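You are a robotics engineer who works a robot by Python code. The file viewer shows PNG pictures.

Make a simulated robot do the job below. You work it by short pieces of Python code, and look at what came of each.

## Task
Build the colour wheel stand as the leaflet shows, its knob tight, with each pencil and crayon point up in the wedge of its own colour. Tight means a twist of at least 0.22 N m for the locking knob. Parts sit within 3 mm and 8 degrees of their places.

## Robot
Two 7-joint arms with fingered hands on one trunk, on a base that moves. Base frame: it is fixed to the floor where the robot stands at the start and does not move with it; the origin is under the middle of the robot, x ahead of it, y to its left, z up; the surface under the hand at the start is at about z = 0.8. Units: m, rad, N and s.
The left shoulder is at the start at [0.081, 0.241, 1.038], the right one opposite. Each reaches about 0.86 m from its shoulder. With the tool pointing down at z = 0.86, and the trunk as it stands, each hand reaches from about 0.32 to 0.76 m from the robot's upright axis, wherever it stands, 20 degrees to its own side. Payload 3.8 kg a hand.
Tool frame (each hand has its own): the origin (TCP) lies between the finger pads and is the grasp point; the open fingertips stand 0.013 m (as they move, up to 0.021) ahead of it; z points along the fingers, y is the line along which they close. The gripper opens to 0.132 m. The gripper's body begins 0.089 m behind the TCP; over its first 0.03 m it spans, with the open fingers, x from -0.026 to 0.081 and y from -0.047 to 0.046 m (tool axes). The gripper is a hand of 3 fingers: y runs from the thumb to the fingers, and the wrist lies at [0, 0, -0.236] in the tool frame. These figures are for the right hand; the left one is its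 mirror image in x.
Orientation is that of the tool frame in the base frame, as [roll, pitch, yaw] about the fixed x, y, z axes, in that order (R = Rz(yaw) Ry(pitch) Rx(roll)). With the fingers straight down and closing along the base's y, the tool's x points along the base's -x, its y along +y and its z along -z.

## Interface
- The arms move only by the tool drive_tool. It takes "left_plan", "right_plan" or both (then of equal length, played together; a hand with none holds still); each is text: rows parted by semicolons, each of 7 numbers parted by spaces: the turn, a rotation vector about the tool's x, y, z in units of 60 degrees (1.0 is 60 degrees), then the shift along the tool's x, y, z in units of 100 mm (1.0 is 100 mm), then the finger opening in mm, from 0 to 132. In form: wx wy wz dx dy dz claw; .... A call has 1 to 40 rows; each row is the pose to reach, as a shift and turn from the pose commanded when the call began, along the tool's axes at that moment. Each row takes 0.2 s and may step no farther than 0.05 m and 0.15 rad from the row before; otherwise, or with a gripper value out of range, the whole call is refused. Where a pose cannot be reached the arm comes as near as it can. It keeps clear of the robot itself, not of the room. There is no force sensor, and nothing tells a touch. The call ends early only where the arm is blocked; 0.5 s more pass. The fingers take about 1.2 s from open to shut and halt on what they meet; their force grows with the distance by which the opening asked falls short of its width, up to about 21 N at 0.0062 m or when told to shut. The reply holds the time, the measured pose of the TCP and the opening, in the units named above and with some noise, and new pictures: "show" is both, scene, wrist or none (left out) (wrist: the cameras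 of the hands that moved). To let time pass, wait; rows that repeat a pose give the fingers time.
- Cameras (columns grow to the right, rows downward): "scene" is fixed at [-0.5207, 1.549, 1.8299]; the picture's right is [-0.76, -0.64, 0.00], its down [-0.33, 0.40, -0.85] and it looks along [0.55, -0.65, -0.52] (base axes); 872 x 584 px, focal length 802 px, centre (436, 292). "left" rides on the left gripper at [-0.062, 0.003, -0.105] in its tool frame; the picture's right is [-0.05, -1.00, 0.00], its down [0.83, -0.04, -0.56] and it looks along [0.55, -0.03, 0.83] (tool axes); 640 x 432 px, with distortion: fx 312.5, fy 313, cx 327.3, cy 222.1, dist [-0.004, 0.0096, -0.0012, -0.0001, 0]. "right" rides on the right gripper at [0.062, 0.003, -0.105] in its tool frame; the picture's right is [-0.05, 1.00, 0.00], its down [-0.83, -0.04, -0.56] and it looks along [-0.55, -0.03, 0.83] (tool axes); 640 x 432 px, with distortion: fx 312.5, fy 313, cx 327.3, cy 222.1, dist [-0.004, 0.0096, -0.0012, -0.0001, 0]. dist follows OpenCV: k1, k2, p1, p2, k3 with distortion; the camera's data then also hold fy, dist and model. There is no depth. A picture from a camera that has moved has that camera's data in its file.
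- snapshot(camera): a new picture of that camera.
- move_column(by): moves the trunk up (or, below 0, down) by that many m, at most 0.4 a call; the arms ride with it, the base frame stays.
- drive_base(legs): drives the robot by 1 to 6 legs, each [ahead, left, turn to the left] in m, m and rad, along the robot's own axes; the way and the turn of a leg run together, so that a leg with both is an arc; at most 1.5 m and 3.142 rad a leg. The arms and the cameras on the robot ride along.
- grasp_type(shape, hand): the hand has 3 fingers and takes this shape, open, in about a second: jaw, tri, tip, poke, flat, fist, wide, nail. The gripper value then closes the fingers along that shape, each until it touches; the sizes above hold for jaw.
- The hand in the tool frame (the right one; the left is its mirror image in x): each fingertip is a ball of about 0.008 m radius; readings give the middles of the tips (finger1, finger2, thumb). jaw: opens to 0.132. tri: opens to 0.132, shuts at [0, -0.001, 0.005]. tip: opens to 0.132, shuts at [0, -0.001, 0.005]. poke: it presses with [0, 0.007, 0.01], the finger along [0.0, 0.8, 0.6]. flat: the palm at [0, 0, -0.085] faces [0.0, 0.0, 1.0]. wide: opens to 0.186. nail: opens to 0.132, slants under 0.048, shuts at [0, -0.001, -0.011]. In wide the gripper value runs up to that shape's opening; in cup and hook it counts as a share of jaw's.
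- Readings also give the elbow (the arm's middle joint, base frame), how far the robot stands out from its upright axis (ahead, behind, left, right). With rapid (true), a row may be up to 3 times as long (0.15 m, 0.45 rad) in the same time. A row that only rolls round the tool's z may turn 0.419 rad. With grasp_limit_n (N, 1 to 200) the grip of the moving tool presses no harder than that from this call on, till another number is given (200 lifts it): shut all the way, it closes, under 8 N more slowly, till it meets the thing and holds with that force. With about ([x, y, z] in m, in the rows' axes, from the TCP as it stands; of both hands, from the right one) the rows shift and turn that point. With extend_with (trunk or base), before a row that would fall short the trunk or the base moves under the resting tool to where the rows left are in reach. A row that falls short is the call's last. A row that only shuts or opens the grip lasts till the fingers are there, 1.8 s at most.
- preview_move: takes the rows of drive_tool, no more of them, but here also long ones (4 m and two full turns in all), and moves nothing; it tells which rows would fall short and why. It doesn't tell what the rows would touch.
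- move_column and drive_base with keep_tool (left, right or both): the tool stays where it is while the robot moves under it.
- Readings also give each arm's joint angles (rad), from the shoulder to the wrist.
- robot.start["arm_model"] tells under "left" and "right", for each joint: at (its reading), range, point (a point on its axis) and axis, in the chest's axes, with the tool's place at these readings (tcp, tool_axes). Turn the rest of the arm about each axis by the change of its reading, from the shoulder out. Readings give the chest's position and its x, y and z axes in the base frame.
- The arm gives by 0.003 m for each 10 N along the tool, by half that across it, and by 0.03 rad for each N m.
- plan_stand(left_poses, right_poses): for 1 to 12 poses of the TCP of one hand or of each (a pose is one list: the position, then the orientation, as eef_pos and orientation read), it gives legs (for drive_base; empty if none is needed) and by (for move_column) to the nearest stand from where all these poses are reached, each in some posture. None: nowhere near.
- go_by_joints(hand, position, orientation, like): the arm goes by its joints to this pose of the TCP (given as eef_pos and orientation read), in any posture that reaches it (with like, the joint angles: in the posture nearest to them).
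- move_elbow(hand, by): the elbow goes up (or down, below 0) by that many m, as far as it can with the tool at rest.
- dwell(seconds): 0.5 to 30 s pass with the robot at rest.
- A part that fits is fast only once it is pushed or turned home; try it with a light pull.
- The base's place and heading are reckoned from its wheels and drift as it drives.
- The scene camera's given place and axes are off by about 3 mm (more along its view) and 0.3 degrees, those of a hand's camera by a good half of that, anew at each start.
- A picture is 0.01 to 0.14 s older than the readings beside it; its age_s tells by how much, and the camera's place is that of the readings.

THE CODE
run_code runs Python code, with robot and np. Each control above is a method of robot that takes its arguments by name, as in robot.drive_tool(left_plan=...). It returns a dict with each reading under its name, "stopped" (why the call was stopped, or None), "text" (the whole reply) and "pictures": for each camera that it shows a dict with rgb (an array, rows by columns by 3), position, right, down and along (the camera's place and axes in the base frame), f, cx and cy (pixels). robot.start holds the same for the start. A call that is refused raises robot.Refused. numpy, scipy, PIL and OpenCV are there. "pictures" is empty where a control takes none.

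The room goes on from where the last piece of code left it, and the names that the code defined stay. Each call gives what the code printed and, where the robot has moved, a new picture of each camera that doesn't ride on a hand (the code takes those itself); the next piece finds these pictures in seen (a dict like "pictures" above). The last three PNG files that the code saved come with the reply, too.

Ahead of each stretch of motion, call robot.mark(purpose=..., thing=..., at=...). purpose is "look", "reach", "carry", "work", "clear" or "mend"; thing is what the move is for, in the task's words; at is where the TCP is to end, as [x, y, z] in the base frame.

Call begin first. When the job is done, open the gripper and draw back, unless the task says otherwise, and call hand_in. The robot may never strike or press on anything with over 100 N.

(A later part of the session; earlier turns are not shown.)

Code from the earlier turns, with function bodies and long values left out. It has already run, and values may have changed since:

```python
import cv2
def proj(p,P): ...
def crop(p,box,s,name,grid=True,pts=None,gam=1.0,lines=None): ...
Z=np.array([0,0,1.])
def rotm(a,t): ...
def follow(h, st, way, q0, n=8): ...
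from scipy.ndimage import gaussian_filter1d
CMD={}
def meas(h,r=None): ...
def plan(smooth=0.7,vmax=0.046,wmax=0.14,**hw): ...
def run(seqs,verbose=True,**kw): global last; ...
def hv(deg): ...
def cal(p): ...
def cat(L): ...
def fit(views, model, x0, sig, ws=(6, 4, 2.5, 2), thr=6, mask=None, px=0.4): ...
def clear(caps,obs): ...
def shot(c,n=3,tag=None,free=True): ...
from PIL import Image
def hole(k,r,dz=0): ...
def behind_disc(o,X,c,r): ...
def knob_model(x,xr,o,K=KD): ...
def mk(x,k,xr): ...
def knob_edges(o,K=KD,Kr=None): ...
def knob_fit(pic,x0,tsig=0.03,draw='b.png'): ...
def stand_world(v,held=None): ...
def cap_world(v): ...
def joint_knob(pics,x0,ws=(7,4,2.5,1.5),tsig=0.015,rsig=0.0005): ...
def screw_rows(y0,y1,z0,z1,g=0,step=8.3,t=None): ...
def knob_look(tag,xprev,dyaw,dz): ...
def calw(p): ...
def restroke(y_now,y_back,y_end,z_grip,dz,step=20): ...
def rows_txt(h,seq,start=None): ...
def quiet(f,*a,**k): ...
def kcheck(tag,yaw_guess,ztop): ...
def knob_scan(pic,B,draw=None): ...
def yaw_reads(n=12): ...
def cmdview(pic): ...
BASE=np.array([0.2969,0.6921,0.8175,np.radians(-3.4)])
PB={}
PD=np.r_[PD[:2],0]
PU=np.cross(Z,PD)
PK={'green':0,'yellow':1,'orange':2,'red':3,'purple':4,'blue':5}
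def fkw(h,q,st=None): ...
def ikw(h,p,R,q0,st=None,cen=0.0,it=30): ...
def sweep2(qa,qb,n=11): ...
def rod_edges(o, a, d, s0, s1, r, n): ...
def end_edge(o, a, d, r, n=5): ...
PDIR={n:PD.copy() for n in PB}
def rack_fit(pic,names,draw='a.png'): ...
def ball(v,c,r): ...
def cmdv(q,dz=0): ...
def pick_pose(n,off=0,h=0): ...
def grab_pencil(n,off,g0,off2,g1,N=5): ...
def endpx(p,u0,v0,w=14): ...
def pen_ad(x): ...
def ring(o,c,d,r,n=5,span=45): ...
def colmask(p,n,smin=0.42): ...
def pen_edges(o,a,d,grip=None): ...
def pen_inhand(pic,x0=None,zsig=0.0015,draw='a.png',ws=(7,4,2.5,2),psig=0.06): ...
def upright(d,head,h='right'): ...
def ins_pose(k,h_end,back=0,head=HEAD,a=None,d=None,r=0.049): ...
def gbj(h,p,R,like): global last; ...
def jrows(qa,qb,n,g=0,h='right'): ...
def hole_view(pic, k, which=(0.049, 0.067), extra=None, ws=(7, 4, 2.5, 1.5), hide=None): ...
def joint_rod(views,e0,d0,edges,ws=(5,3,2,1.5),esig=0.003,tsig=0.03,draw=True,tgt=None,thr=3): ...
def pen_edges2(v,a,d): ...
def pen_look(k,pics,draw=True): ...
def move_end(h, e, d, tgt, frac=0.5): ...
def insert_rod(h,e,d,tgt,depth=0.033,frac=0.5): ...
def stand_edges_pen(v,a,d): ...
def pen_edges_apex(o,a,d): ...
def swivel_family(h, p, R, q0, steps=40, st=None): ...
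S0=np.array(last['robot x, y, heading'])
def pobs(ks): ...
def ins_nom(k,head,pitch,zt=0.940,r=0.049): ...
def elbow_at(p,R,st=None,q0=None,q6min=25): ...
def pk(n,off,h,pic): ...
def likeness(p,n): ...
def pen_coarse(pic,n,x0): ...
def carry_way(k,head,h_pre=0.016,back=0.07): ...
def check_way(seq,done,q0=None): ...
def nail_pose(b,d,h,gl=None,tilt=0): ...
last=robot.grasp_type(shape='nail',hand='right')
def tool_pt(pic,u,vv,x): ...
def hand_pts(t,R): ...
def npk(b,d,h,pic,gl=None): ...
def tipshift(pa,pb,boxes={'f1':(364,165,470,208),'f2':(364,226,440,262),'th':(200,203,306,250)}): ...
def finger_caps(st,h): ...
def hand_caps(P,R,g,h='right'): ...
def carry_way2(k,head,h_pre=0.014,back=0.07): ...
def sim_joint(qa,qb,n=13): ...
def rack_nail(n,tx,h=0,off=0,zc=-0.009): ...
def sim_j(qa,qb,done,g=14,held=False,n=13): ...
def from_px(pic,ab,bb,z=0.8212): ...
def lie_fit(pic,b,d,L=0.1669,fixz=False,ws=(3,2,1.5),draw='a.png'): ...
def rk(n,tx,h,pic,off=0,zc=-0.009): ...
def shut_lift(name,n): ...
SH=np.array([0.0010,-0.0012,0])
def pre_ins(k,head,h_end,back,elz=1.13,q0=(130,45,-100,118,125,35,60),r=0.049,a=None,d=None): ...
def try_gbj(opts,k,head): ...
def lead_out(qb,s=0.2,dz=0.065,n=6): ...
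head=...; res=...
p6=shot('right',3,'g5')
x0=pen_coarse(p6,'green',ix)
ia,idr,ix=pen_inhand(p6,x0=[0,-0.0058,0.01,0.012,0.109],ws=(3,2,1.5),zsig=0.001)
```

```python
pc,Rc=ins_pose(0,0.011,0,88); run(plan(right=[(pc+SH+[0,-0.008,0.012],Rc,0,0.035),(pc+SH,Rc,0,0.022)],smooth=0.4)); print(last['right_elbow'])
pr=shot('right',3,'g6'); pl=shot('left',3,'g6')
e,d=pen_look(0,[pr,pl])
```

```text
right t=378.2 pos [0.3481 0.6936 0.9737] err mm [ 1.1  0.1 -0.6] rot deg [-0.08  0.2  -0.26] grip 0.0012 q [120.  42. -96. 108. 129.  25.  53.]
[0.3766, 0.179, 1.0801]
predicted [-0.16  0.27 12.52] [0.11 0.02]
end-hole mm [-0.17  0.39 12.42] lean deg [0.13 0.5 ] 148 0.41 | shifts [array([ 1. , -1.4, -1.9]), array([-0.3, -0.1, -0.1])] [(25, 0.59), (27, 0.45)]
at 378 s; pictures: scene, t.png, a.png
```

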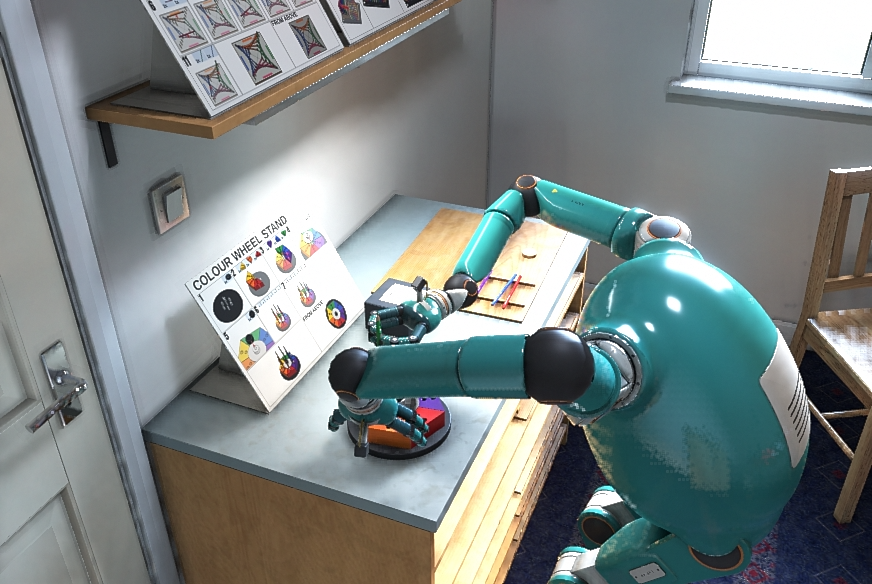

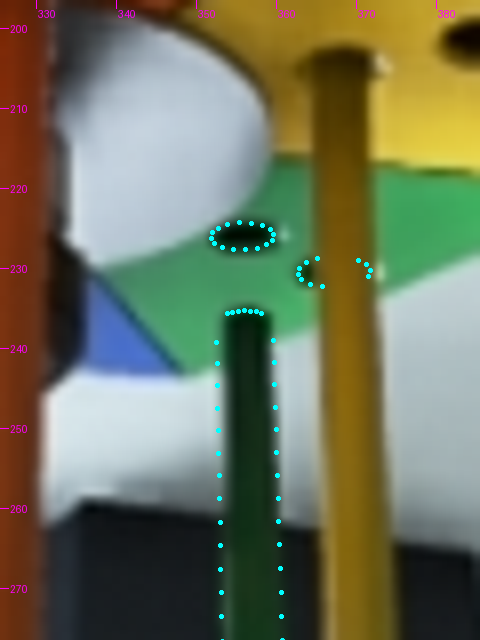

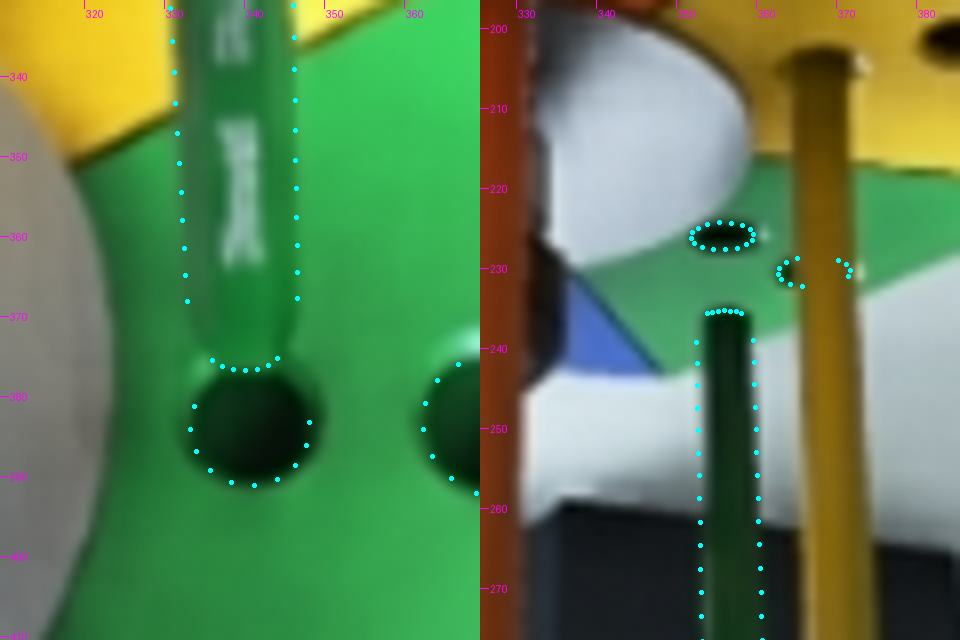

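```python
insert_rod('right',e,d,hole(0,0.049),depth=0.028); print(last['right_elbow'])
pr=shot('right',2,'g7',free=False); pl=shot('left',2,'g7')
crop(pr,(160,0,520,432),2.2,'a.png'); crop(pl,(240,120,420,400),3.4,'b.png',gam=0.7)
```

```text
right t=380.3 pos [0.3479 0.6946 0.9323] err mm [ 0.9  2.  -1.6] rot deg [ 0.02 -0.1  -0.14] grip 0.0008 q [113.  40. -95. 106. 123.  26.  53.]
[0.3751, 0.1812, 1.0413]
at 380 s; pictures: scene, a.png, b.png
```

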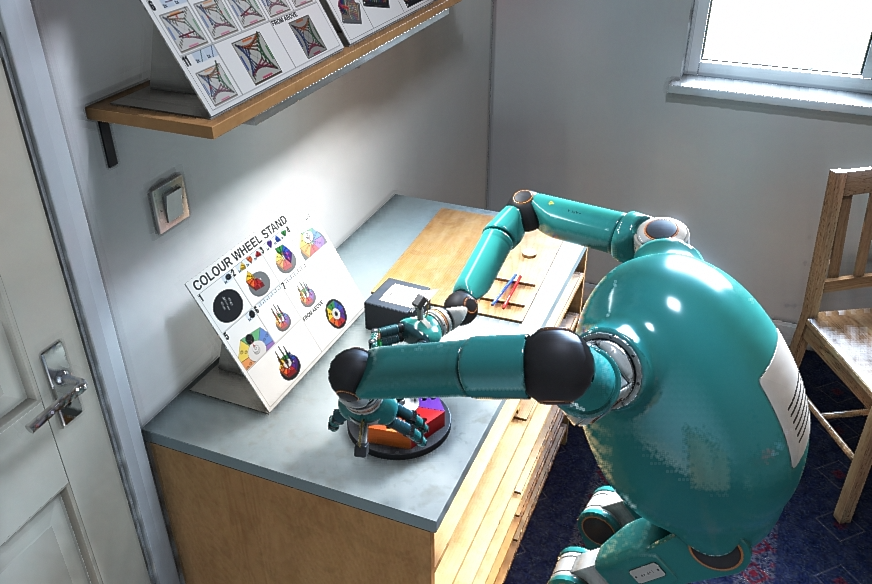

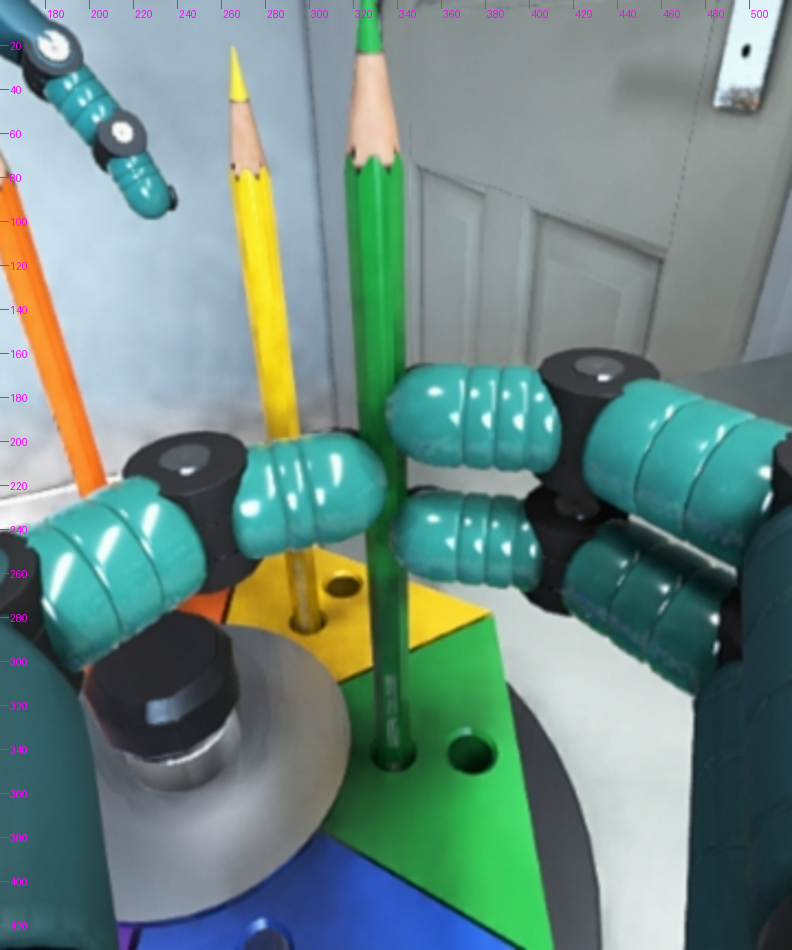

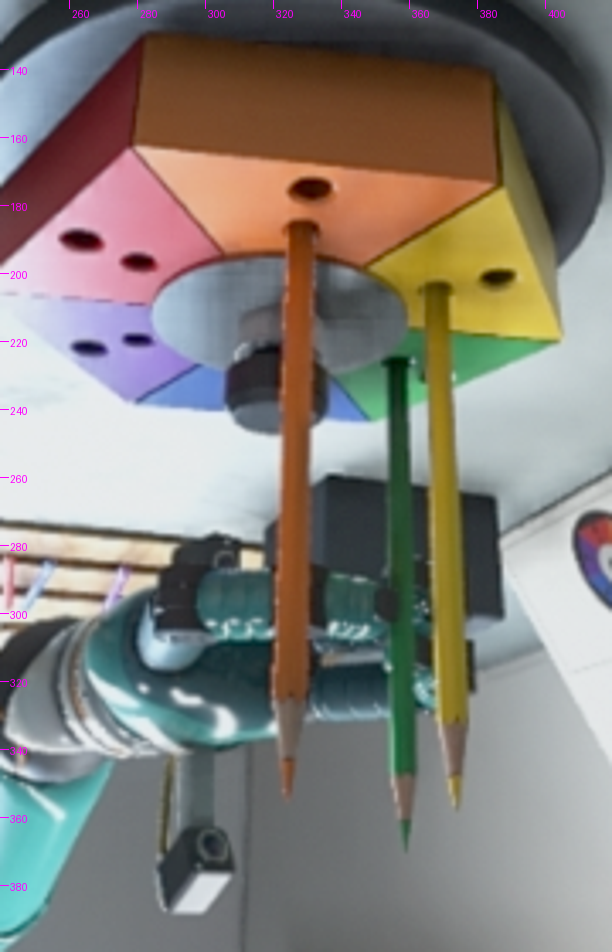

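```python
GLN=0.08
p0,R0_,_=CMD['right']; pr_=p0-hv(88)*0.06+Z*0.03
qa=follow('right',S0,[(pr_,R0_)],np.array(last['right_joint angles']))[-1][0]
for tx in (16,20,23):
  for h in (0.045,0):
    pH,RH=rack_nail('red',tx,h); qb,e_,m=ikw('right',pH,RH,np.radians([113,112,-85,136,92,-69,-137]),it=60); print(tx,h,np.degrees(qb).round(0),m)
pH,RH=rack_nail('red',20,0.045); qb,e_,m=ikw('right',pH,RH,np.radians([113,112,-85,136,92,-69,-137]),it=60)
sim_j(qa,qb,[0,1,2],n=9)
```

```text
16 0.045 [ 113.  106.  -84.  138.   87.  -68. -128.] 0.10649354428842983
16 0 [ 109.  102.  -88.  136.   79.  -63. -125.] 0.14395008405656462
20 0.045 [ 111.  109.  -83.  141.   82.  -65. -126.] 0.04619705085218451
20 0 [ 108.  104.  -88.  139.   73.  -60. -122.] 0.09495627344105939
23 0.045 [ 109.  111.  -81.  144.   78.  -62. -124.] 0.003069289171853562
23 0 [ 106.  105.  -88.  141.   69.  -58. -120.] 0.06013664856770351
0.00 [0.345 0.633 0.964] off 0.00 low 0.929 box 9.000 stand 0.944 pens 56 el [0.37 0.12 1.07]
0.12 [0.342 0.597 0.951] off 0.01 low 0.919 box 9.000 stand 9.000 pens 88 el [0.36 0.08 1.08]
0.25 [0.342 0.555 0.933] off 0.02 low 0.890 box 9.000 stand 9.000 pens 127 el [0.35 0.04 1.09]
0.38 [0.346 0.508 0.911] off 0.02 low 0.871 box 9.000 stand 9.000 pens 169 el [0.33 0.01 1.1 ]
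0.50 [0.354 0.454 0.889] off 0.03 low 0.862 box 9.000 stand 9.000 pens 214 el [ 0.31 -0.02  1.11]
0.62 [0.365 0.393 0.87 ] off 0.04 low 0.857 box 9.000 stand 9.000 pens 265 el [ 0.28 -0.05  1.11]
0.75 [0.376 0.325 0.856] off 0.03 low 0.852 box 9.000 stand 9.000 pens 330 el [ 0.25 -0.08  1.12]
0.88 [0.386 0.252 0.85 ] off 0.02 low 0.845 box 9.000 stand 9.000 pens 407 el [ 0.22 -0.1   1.13]
1.00 [0.39  0.174 0.855] off 0.00 low 0.851 box 9.000 stand 9.000 pens 489 el [ 0.18 -0.12  1.14]
at 380 s; pictures: none, as the robot has not moved
```

```python
def release(name,head,g=13,back=0.06,up=0.03,h='right'):
    p0,R0_,_=CMD[h]; robot.mark(purpose='clear',thing=name,at=[float(x) for x in p0-hv(head)*back+Z*up])
    run({h:[(p0,R0_,g)]+[(p0-hv(head)*back*b+Z*up*z,R0_,g) for b,z in ((0.13,0),(0.4,0.15),(0.75,0.65),(1,1))]})
release('green pencil',88,12)
pl=shot('left',2,'g8'); crop(pl,(240,120,420,400),3.4,'b.png',gam=0.7)
pH,RH=rack_nail('red',16,0.045); qb,e_,m=ikw('right',pH,RH,np.radians([113,112,-85,136,92,-69,-137]),it=60)
robot.mark(purpose='reach',thing='red pencil',at=[float(x) for x in rack_nail('red',20)[0]])
gbj('right',pH,RH,qb); print(np.array(last['right_fingertips']))
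p1=shot('right',4,'r1'); Image.fromarray(p1['rgb']).resize((1280,864)).save('a.png')
```

```text
right t=382.4 pos [0.3445 0.6332 0.9653] err mm [-0.4  0.5  1.4] rot deg [-0.05 -0.12 -0.31] grip 0.0109 q [116.  52. -96. 118. 125.  25.  53.]
right t=386.6 pos [0.392  0.1736 0.8551] err mm [ 0.  -1.4 -0.3] rot deg [-0.05  0.14  0.3 ] grip 0.0106 q [ 117.  106.  -87.  138.   87.  -68. -129.]
[[ 0.0109  0.0137 -0.0113]
 [-0.0118  0.0139 -0.0113]
 [ 0.0001 -0.0152 -0.0124]]
at 387 s; pictures: scene, b.png, a.png
```

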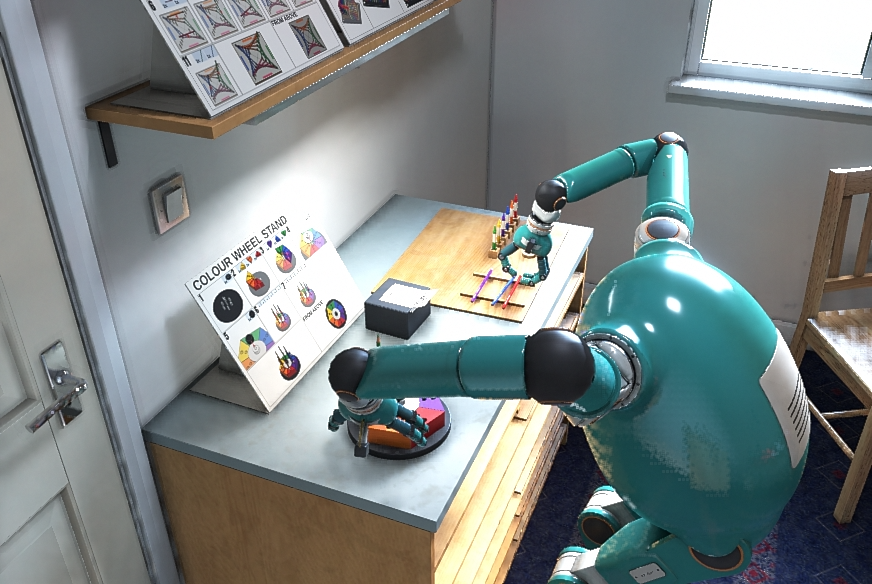

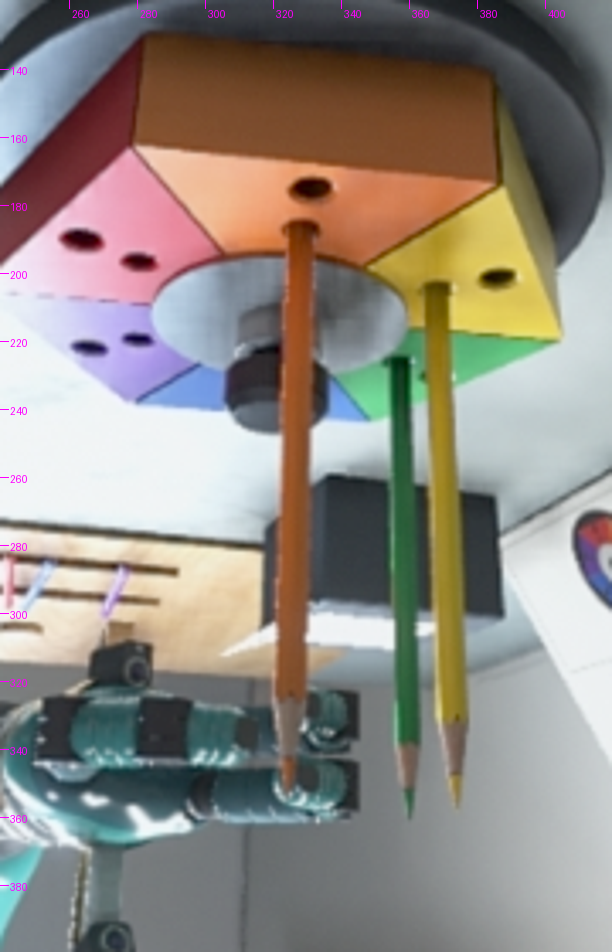

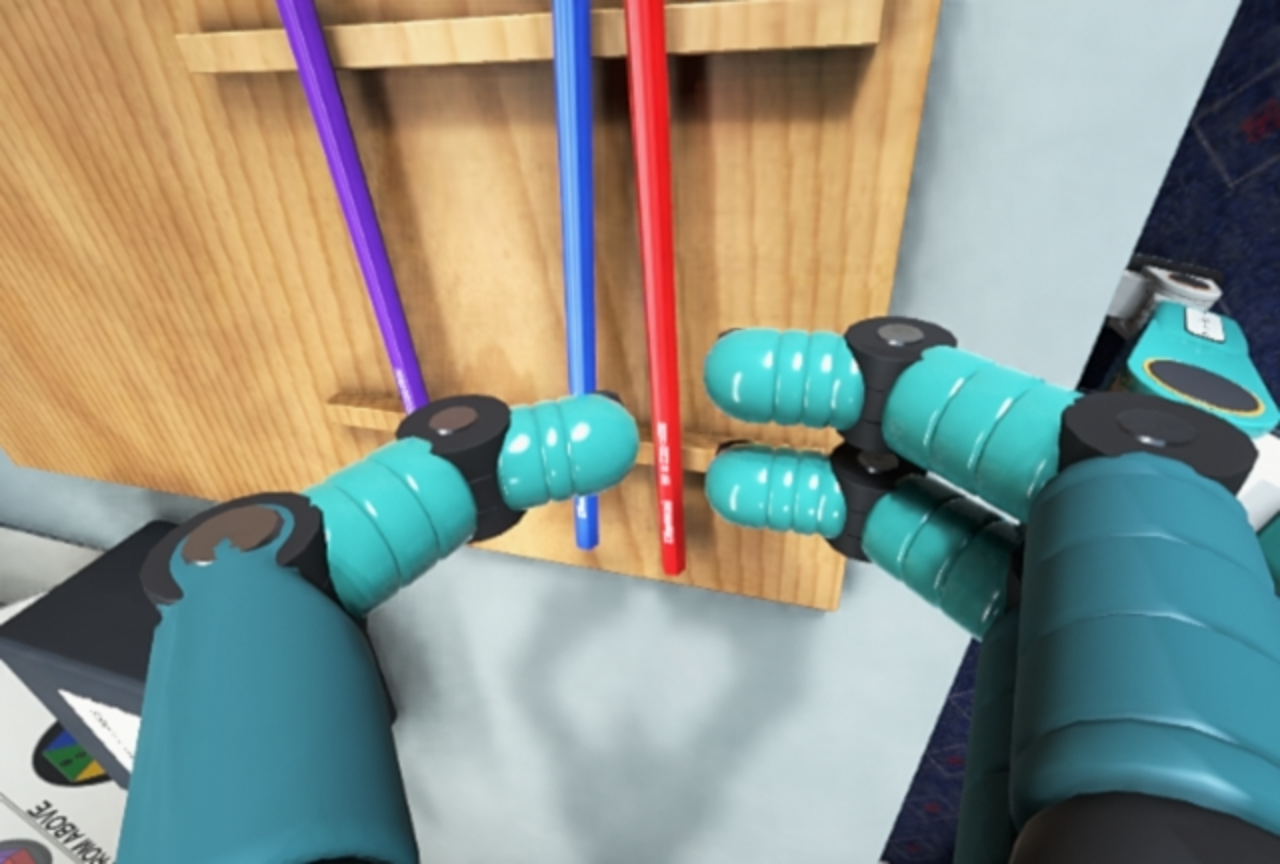

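```python
def shaft_fit(pic,n,ws=(4,2.5,1.5)):
    v=cal(pic); o=v['position']; b,d=PB[n],PDIR[n]; nn=np.cross(Z,d)
    def ad(x): dd=rotm(Z,x[2])@d; return b+d*0.08+nn*x[0]+d*x[1]-dd*0.08,dd
    def m(x,k,xr):
        a,dd=ad(x); return cat(rod_edges(o,a,dd,0.004,0.135,0.0038,40)+[end_edge(o,a,dd,0.0036)])
    x,inf=fit([v],m,np.zeros(3),[.003,.002,.03],ws=ws,thr=3); PB[n],PDIR[n]=ad(x)
    print(n,(x[:2]*1e3).round(2),'yaw',np.degrees(x[2]).round(2),'u at grip %.4f'%((PB[n]+PDIR[n]*GLN)@PU),inf['n'],inf['rms'])
    return proj(v,m(x,0,0)[0])[inf['M'][0][2]]
pts=[shaft_fit(p1,n) for n in ('red','blue')]; crop(p1,(200,0,460,400),2.6,'a.png',pts=np.vstack(pts))
```

```text
red [ 1.16 -0.44] yaw 0.31 u at grip 0.4391 81 0.54
blue [ 1.03 -0.53] yaw 0.16 u at grip 0.4597 59 0.45
at 387 s; pictures: a.png
```

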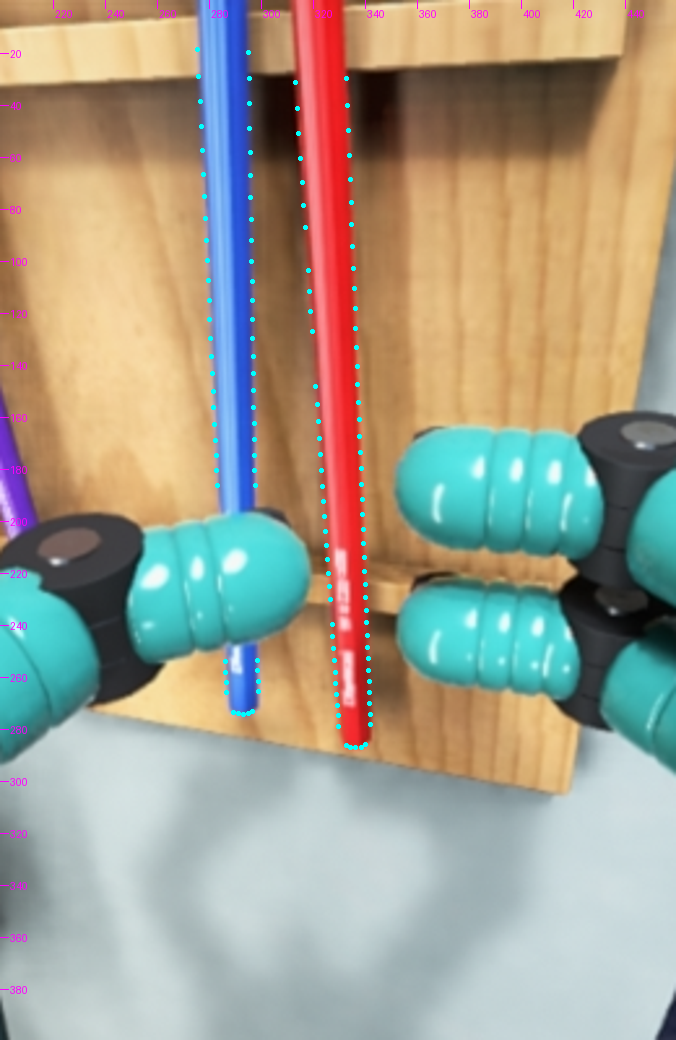

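```python
GL=GLN
def pen_edges(o,a,d,grip=None):
    L=rod_edges(o,a,d,0.004,GL-0.026,0.0038,24)+rod_edges(o,a,d,GL+0.022,min(0.149,GL+0.058),0.0038,12)+[end_edge(o,a,d,0.0036)]
    if GL>0.1: L+=[ring(o,a+d*0.1669,d,0.0016,5,35)]
    return cat(L)
run({'right':[(*rk('red',tx,h,p1,-0.0004),12) for h,tx in ((0.028,17.5),(0.014,19.5),(0.006,20),(0.002,20),(0,20))]},grasp_limit_n=5)
p2=shot('right',3,'r2'); print(np.array(last['right_fingertips']),tipshift(p1,p2,{'f1':(356,165,462,208),'f2':(356,226,432,262),'th':(210,203,316,250)}))
pen_inhand(p2,x0=[0.0,-0.009,0,0,GLN],ws=(3,2,1.5),psig=0.002,zsig=0.001);
```

```text
right t=387.7 pos [0.4056 0.1807 0.8132] err mm [0.6 0.2 1.3] rot deg [-0.08  0.06 -0.02] grip 0.0107 q [ 110.  104.  -90.  138.   74.  -60. -123.]
[[ 0.0125  0.0133 -0.0105]
 [-0.0118  0.0135 -0.0111]
 [ 0.0001 -0.0152 -0.0124]] {'f1': (-0.31, 0.44), 'f2': (-0.35, 0.14), 'th': (-0.39, 0.1)}
pencil in hand: y 0.80 z -5.48 yaw -0.02 pitch 0.01 len 83.5 end [-83.5   0.8  -5.5] 77 0.36
at 388 s; pictures: scene, a.png
```

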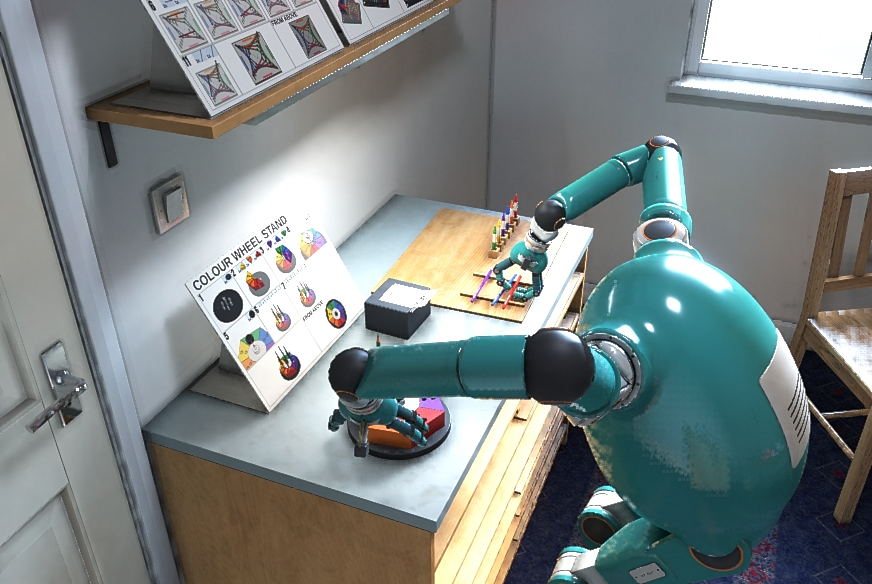

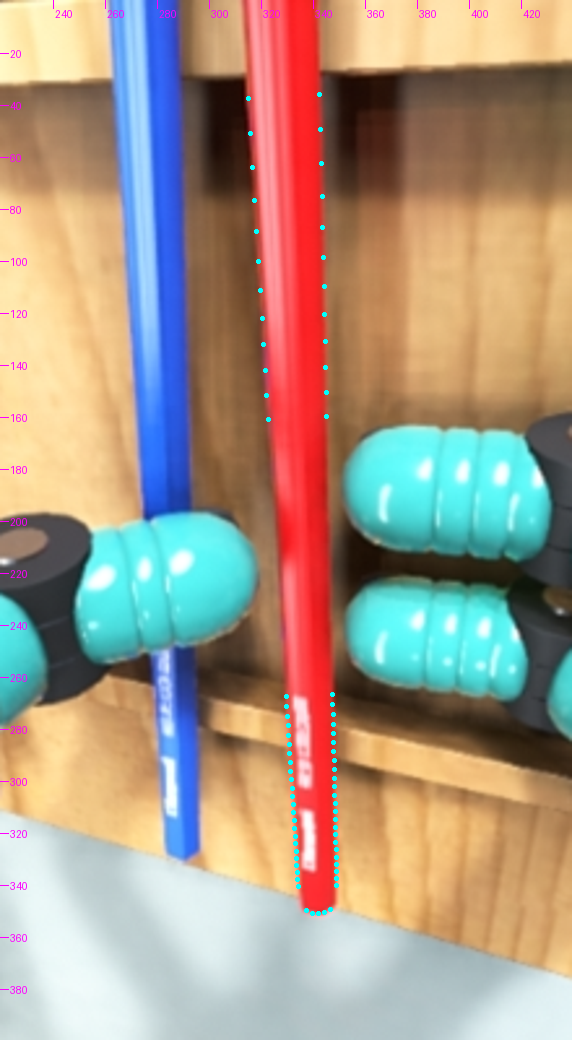

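```python
def ortho(pic,z,c,size=(0.10,0.14),res=0.0003):
    v=cal(pic); a=np.arange(-size[0]/2,size[0]/2,res); b=np.arange(-size[1]/2,size[1]/2,res); A,B=np.meshgrid(a,b)
    X=np.r_[c[:2],z]+A.reshape(-1,1)*PU+B.reshape(-1,1)*PD; uv=proj(v,X).astype(np.float32)
    im=cv2.remap(pic['rgb'],uv[:,0].reshape(A.shape),uv[:,1].reshape(A.shape),cv2.INTER_CUBIC); return im
c=PB['red']+PD*0.08
o1=ortho(p1,0.8168,c,(0.14,0.2)); o2=ortho(p2,0.8168,c,(0.14,0.2)); Image.fromarray(np.hstack([o1,o2,(o1//2+o2//2)])).save('a.png')
# rails (top edges) and the pencil end give the scale along the pencil
def rail_s(im,col):
    g=im[:,col[0]:col[1]].astype(float).mean((1,2)); dg=np.abs(np.gradient(gaussian_filter1d(g,1.0))); out=[]
    for i in range(2,len(dg)-2):
        if dg[i]>2.5 and dg[i]>=dg[i-1] and dg[i]>dg[i+1]: out.append(round(((i+0.5*(dg[i-1]-dg[i+1])/(dg[i-1]-2*dg[i]+dg[i+1]))*0.0003-0.1+0.08)*1e3,2))
    return out
print(rail_s(o1,(255,275))); print(rail_s(o2,(255,275)))
```

```text
[np.float64(-10.77), np.float64(28.32), np.float64(35.58), np.float64(43.42), np.float64(50.24), np.float64(123.97), np.float64(135.95), np.float64(142.96), np.float64(143.82), np.float64(145.15)]
[np.float64(-7.9), np.float64(31.5), np.float64(35.8), np.float64(43.61), np.float64(50.39), np.float64(53.32), np.float64(62.93), np.float64(78.69), np.float64(124.19), np.float64(135.92), np.float64(142.56)]
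at 388 s; pictures: a.png
```

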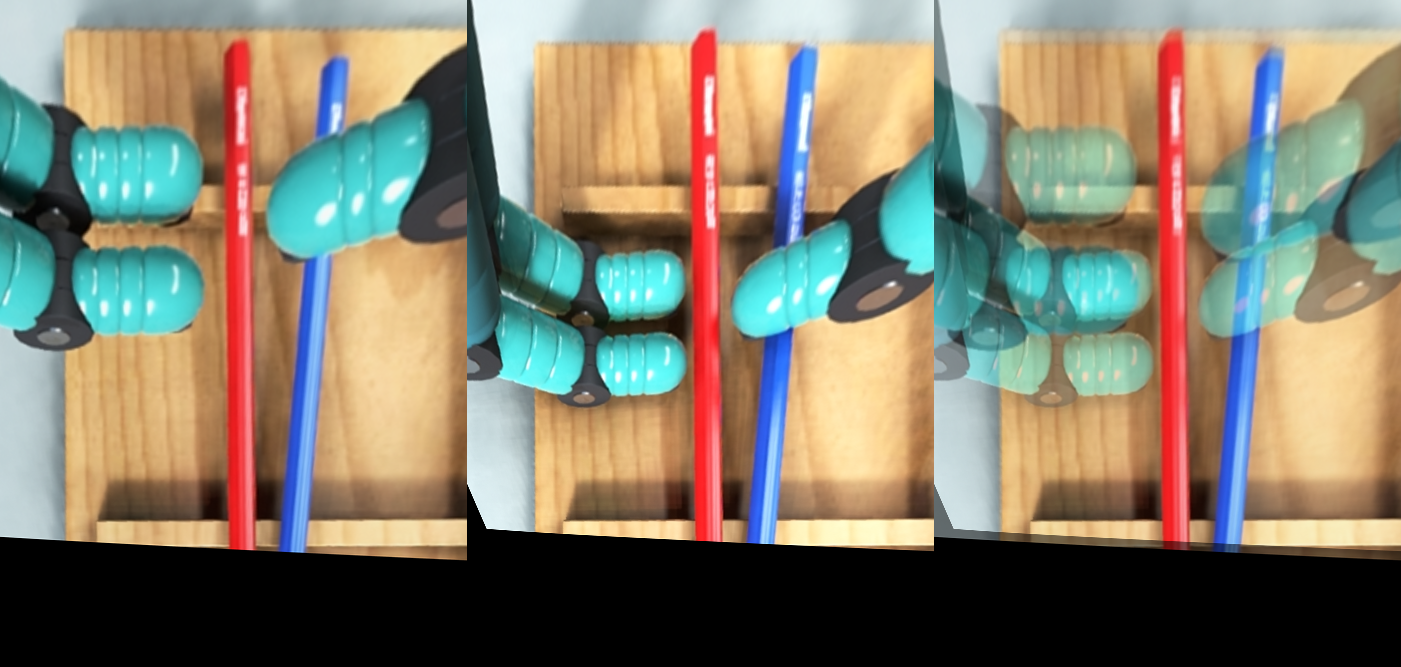

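```python
P,R=meas('right',p2['st']); print((R.T@(PB['red']-P)*1e3).round(2)); pts=[shaft_fit(p2,n) for n in ('red','blue')]; print((R.T@(PB['red']-P)*1e3).round(2))
```

```text
[-79.45   0.33  -8.53]
red [-0.46  0.82] yaw 0.03 u at grip 0.4386 75 0.6
blue [-0.22  0.71] yaw 0.15 u at grip 0.4594 67 0.82
[-78.63   0.81  -8.7 ]
at 388 s; pictures: none, as the robot has not moved
```

```python
def shut_lift(name,n,dz=0.055):
    p0,R0_,_=CMD['right']
    robot.mark(purpose='carry',thing=name,at=[float(x) for x in hole(PK[n],0.049,GLN-0.028)])
    run({'right':[(p0,R0_,0),(p0,R0_,0)]+[(p0+Z*z+PU*z*0.25,R0_,0) for z in (0.004,0.013,0.03,dz-0.005,dz)]},grasp_limit_n=5)
    print(np.array(last['right_fingertips']))
    p=shot('right',3,n)
    return pen_inhand(p,x0=[0,-0.0075,0.005,0,GLN],ws=(5,3,1.5),zsig=0.0004,psig=0.004)
ia,idr,ix=shut_lift('red pencil','red')
qa=np.array(last['right_joint angles'])
for head in (95,102,110):
    pa_,Ra_,qb=pre_ins(3,head,0.05,0.04,1.13); o=follow('right',S0,[ins_pose(3,-0.03,0,head)],qb)[0]; p,R=ins_pose(3,-0.03,0,head)
    knob=[(BASE[:3]+[0,0,0.055],BASE[:3]+[0,0,0.058],0.02)]
    print(head,np.degrees(qb).round(0),np.degrees(o[0]).round(0),o[3].round(3),clear(hand_caps(p,R,14),pobs([0,1,2])+knob))
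```

```text
right t=389.7 pos [0.4178 0.185  0.8674] err mm [-0.1 -0.2  0.5] rot deg [ 0.02  0.1  -0.02] grip 0.0029 q [ 116.  105.  -84.  135.   85.  -67. -129.]
[[ 0.0114  0.0087 -0.0122]
 [-0.012   0.0085 -0.0103]
 [ 0.0002 -0.0088 -0.0139]]
pencil in hand: y 0.46 z -7.67 yaw 0.05 pitch 0.12 len 77.3 end [-77.3   0.4  -7.5] 77 0.19
95 [ 132.   42. -109.  124.  129.   39.   58.] [110.  33. -97. 112. 126.  30.  43.] [0.373 0.21  1.013] (np.float64(-0.009941029574715064), 4, 3)
102 [ 130.   44. -107.  118.  109.   31.   75.] [104.  34. -90. 108. 106.  17.  60.] [0.37  0.194 0.985] (np.float64(-0.012614041190469428), 4, 3)
110 [ 129.   43. -107.  111.   81.   30.  102.] [108.  34. -93. 101.  66.  20. 103.] [0.372 0.203 1.006] (np.float64(-0.015284679592532434), 4, 3)
at 390 s; pictures: scene, a.png
```

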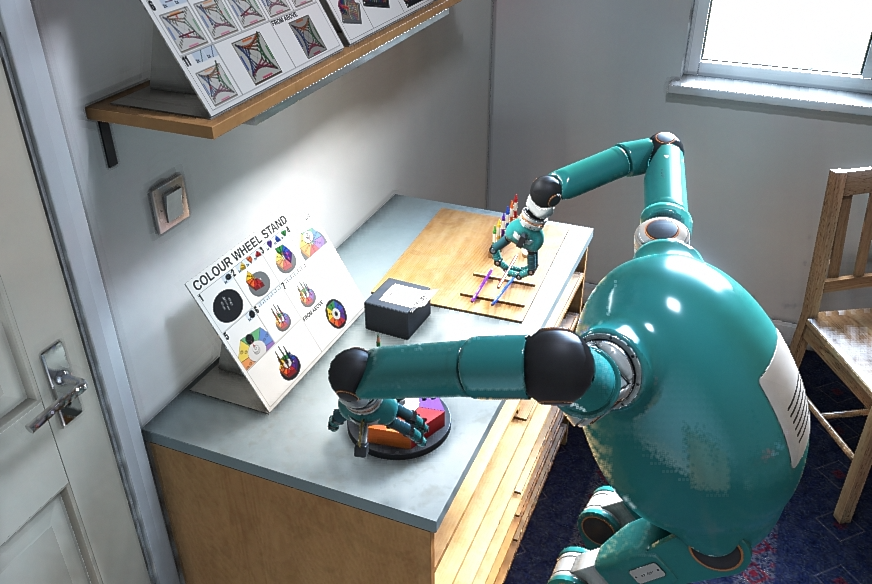

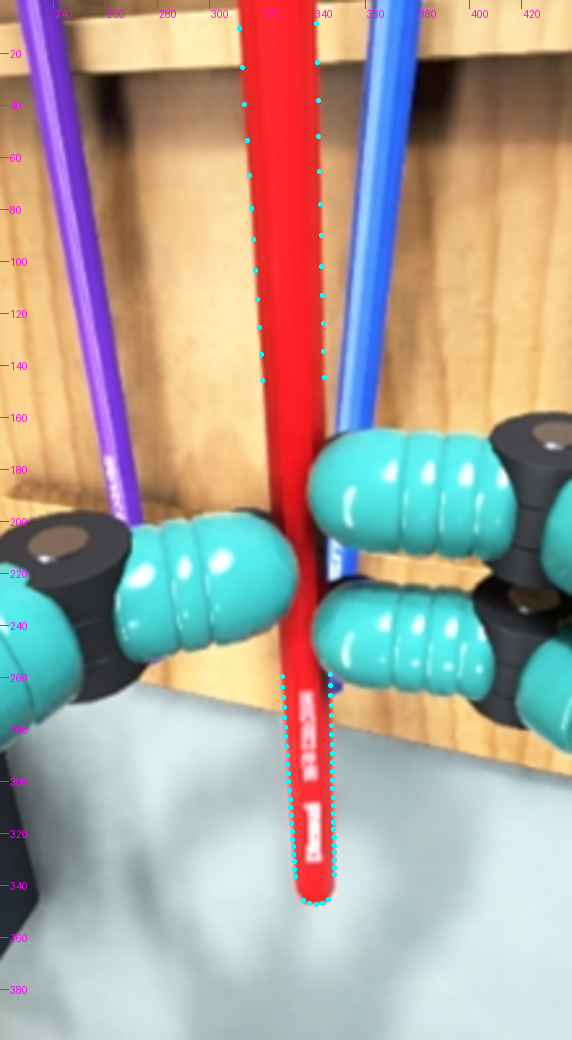

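```python
ia=np.array([-0.0785,0.0004,-0.0062])
pa_,Ra_,qb=pre_ins(3,97,0.05,0.03,1.13); sim_j(qa,qb,[0,1,2],g=4,held=True,n=13)
```

```text
0.00 [0.419 0.184 0.869] off 0.00 low 0.867 box 9.000 stand 9.000 pens 421 el [ 0.2  -0.1   1.14]
0.08 [0.414 0.247 0.865] off 0.02 low 0.844 box 9.000 stand 9.000 pens 362 el [ 0.23 -0.09  1.13]
0.17 [0.402 0.306 0.868] off 0.04 low 0.826 box 9.000 stand 9.000 pens 311 el [ 0.25 -0.07  1.13]
0.25 [0.387 0.362 0.875] off 0.04 low 0.820 box 9.000 stand 9.000 pens 267 el [ 0.28 -0.05  1.13]
0.33 [0.369 0.413 0.885] off 0.04 low 0.828 box 9.000 stand 9.000 pens 231 el [ 0.3  -0.03  1.13]
0.42 [0.351 0.46  0.898] off 0.04 low 0.850 box 9.000 stand 9.000 pens 199 el [ 0.31 -0.01  1.13]
0.50 [0.332 0.501 0.913] off 0.03 low 0.883 box 9.000 stand 9.000 pens 170 el [0.33 0.02 1.13]
0.58 [0.314 0.538 0.928] off 0.03 low 0.892 box 9.000 stand 9.000 pens 139 el [0.34 0.05 1.13]
0.67 [0.298 0.571 0.943] off 0.02 low 0.901 box 9.000 stand 9.000 pens 110 el [0.35 0.07 1.13]
0.75 [0.283 0.601 0.956] off 0.01 low 0.910 box 9.000 stand 9.000 pens 84 el [0.36 0.1  1.13]
0.83 [0.271 0.627 0.967] off 0.01 low 0.902 box 9.000 stand 0.902 pens 58 el [0.37 0.13 1.13]
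0.92 [0.26  0.65  0.976] off 0.00 low 0.898 box 9.000 stand 0.898 pens 34 el [0.37 0.16 1.13]
1.00 [0.251 0.67  0.982] off 0.00 low 0.900 box 9.000 stand 0.900 pens 36 el [0.37 0.19 1.14]
at 390 s; pictures: none, as the robot has not moved
```

```python
run({'right':lead_out(qb,0.16,0.05,5)})
res=None
for head in (97,92,88):
    res=try_gbj([(0.05,0.03,1.13),(0.06,0.06,1.14)],3,head)
    if res: break
HD=head
if res:
    p6=shot('right',3,'r5'); print(np.array(last['right_fingertips']),last['right_elbow'])
    pen_inhand(p6,x0=[0.0003,-0.0058,0.0,0,0.0785],ws=(4,2.5,1.5),zsig=0.001,psig=0.004)
```

```text
right t=391.3 pos [0.4046 0.3027 0.9176] err mm [1.1 1.  0.3] rot deg [0.04 0.11 0.02] grip 0.0029 q [ 121.   96.  -81.  130.  101.  -58. -102.]
right t=397.9 pos [0.2514 0.6708 0.9811] err mm [-0.   0.5 -1.4] rot deg [ 0.02 -0.14  0.08] grip 0.0027 q [ 128.   43. -103.  121.  126.   32.   57.]
ok 0.05 0.03 1.13
[[ 0.0114  0.0087 -0.0122]
 [-0.011   0.0087 -0.0119]
 [ 0.0002 -0.0088 -0.0139]] [0.3726, 0.1832, 1.1172]
pencil in hand: y 0.21 z -7.41 yaw 1.31 pitch 0.04 len 77.9 end [-77.9  -1.6  -7.4] 77 0.22
at 398 s; pictures: scene, a.png
```

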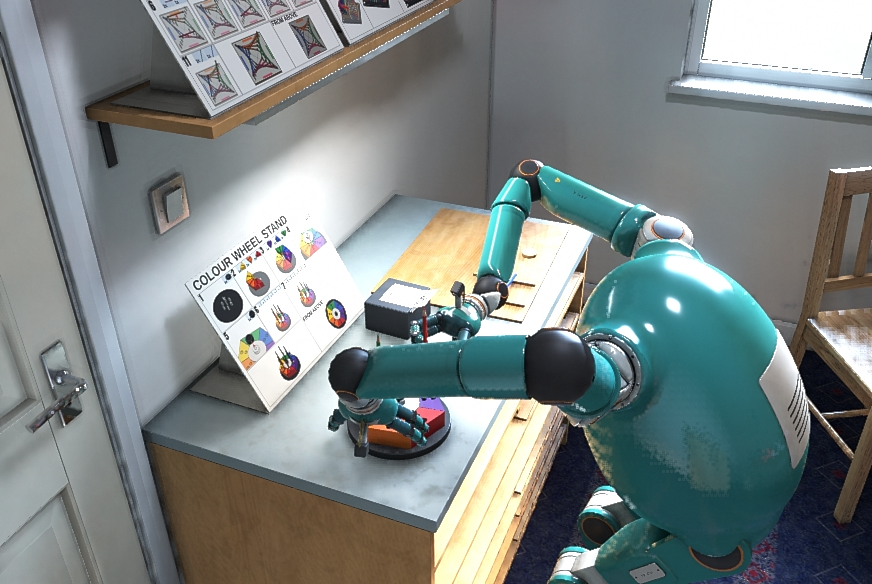

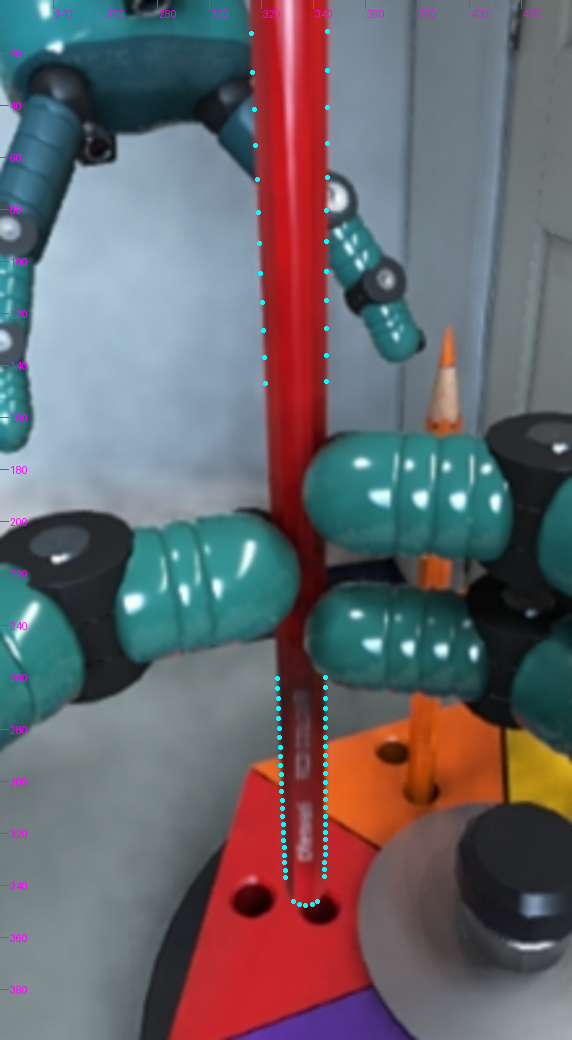

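```python
ia,idr=pen_ad([0.0002,-0.0068,np.radians(1.31),0,0.0787])
def to_hole(k,head,h_end=0.011,r=0.049):
    pc,Rc=ins_pose(k,h_end,0,head,r=r); run(plan(right=[(pc+SH-hv(head)*0.006+Z*0.012,Rc,0,0.035),(pc+SH,Rc,0,0.022)],smooth=0.4)); print(last['right_elbow'])
def pen_edges2(v,a,d):
    o=v['position']; L=rod_edges(o,a,d,0.003,GL-0.026,0.0038,24)+rod_edges(o,a,d,GL+0.024,min(0.149,GL+0.056),0.0038,8)+[end_edge(o,a,d,0.0036,7)]
    if GL>0.1: L+=[ring(o,a+d*0.1669,d,0.0016,3,30)]
    return cat(L)
to_hole(3,HD)
pr=shot('right',3,'r6'); pl=shot('left',3,'r6')
e,d=pen_look(3,[pr,pl]); crop(pl,(220,120,420,400),3.4,'b.png',gam=0.7)
```

```text
right t=399.0 pos [0.2485 0.7003 0.9428] err mm [ 0.5 -0.2 -0.9] rot deg [0.09 0.19 0.09] grip 0.0027 q [ 123.   35. -104.  114.  123.   34.   56.]
[0.3714, 0.2194, 1.0857]
predicted [-0.32 -0.09 12.44] [ 0.15 -0.06]
end-hole mm [-0.42  1.2  11.14] lean deg [0.06 0.62] 140 0.47 | shifts [array([ 0.9, -1. , -1.5]), array([-0.4, -0.3,  0.1])] [(27, 0.46), (32, 0.58)]
at 399 s; pictures: scene, t.png, a.png, b.png
```

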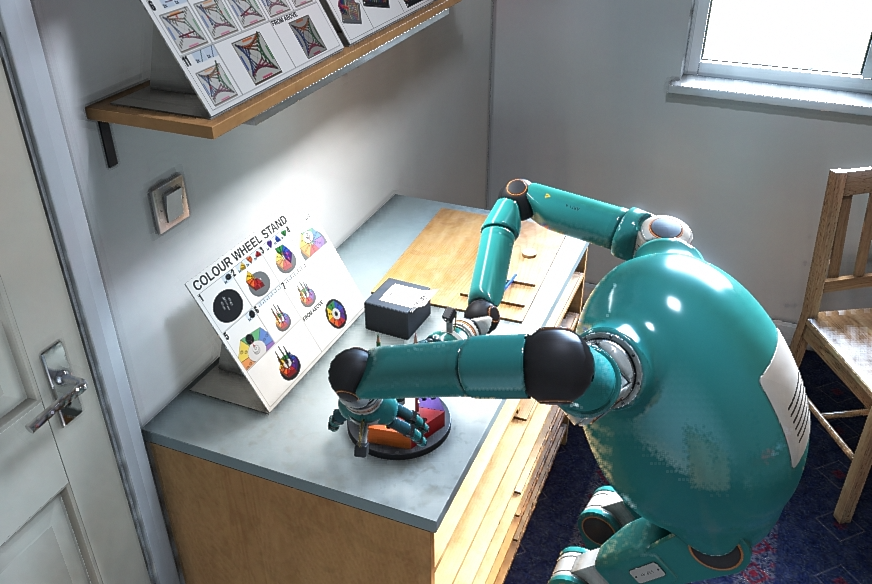

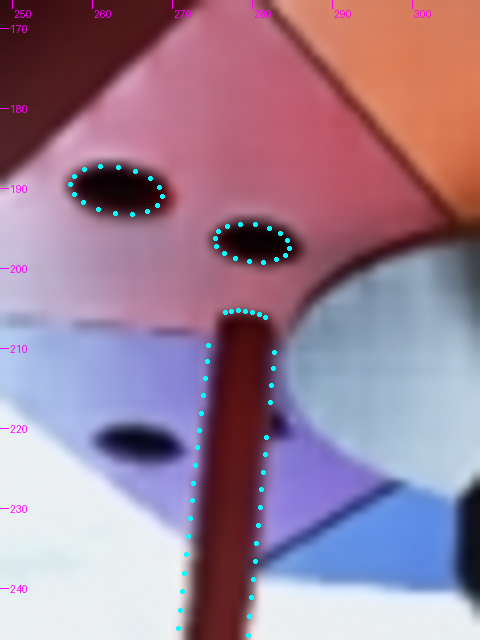

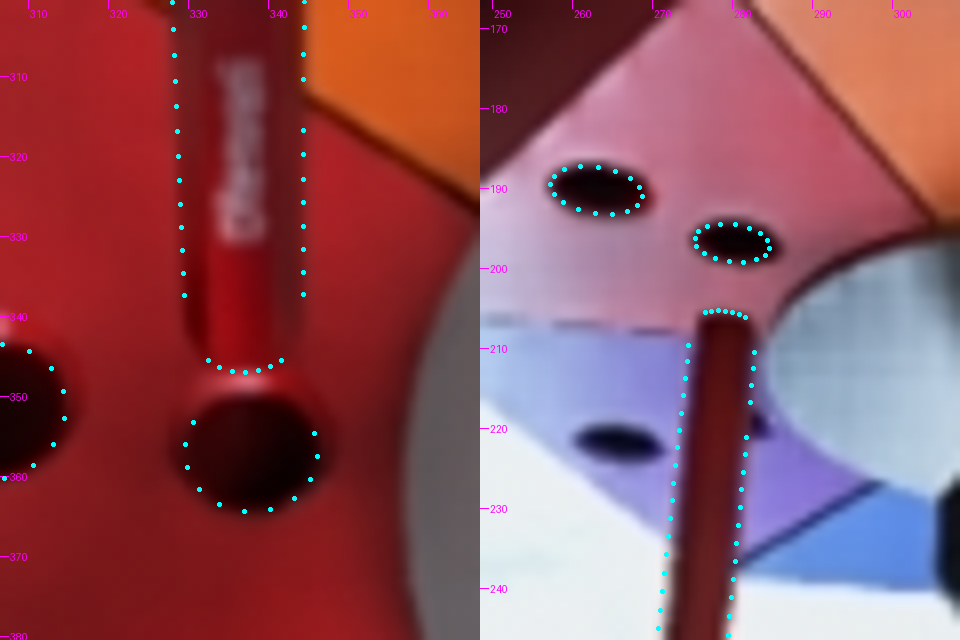

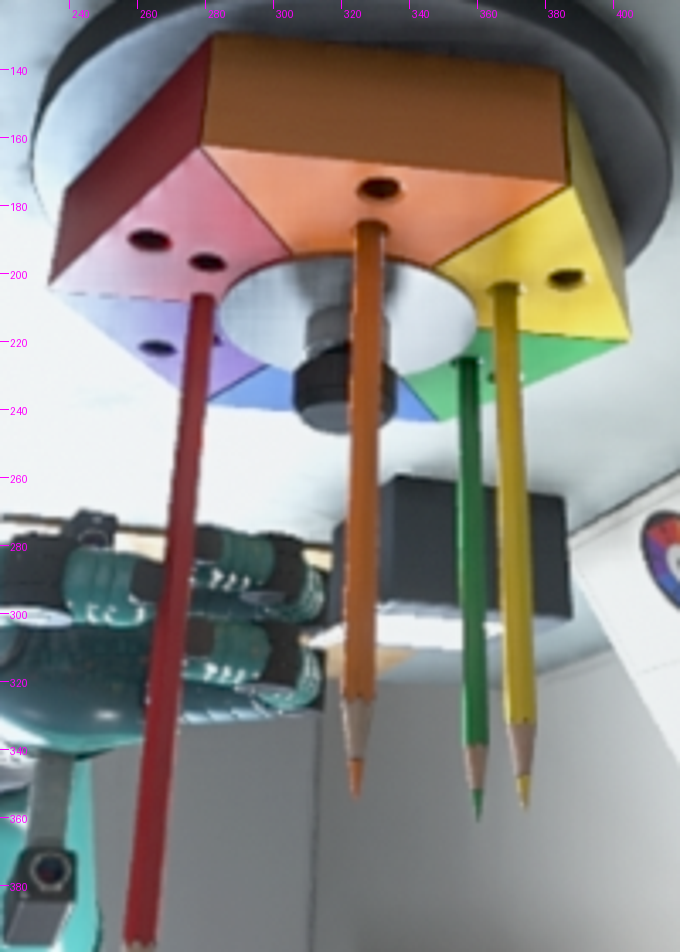

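```python
def insert_rod(h,e,d,tgt,depth=0.028,frac=0.5):
    p1,R1_=move_end(h,e,d,tgt,frac); h0=e[2]-tgt[2]
    zs=[z for z in (0.006,0.002) if z<h0-0.0015]+[z for z in (-0.002,-0.007,-0.015,-0.024) if z>-depth+0.002]+[-depth]
    run({h:[(p1+[0,0,z],R1_,0) for z in zs]})
insert_rod('right',e,d,hole(3,0.049),depth=0.018); print(last['right_elbow'])
pr=shot('right',2,'r7',free=False); pl=shot('left',2,'r7')
crop(pr,(160,0,560,432),2.2,'a.png'); crop(pl,(220,120,420,400),3.4,'b.png',gam=0.7)
```

```text
right t=400.6 pos [0.2482 0.6987 0.9144] err mm [-0.1 -0.2 -0.2] rot deg [ 0.01 -0.06  0.1 ] grip 0.0027 q [ 121.   34. -106.  113.  120.   36.   56.]
[0.3734, 0.225, 1.0632]
at 401 s; pictures: scene, a.png, b.png
```

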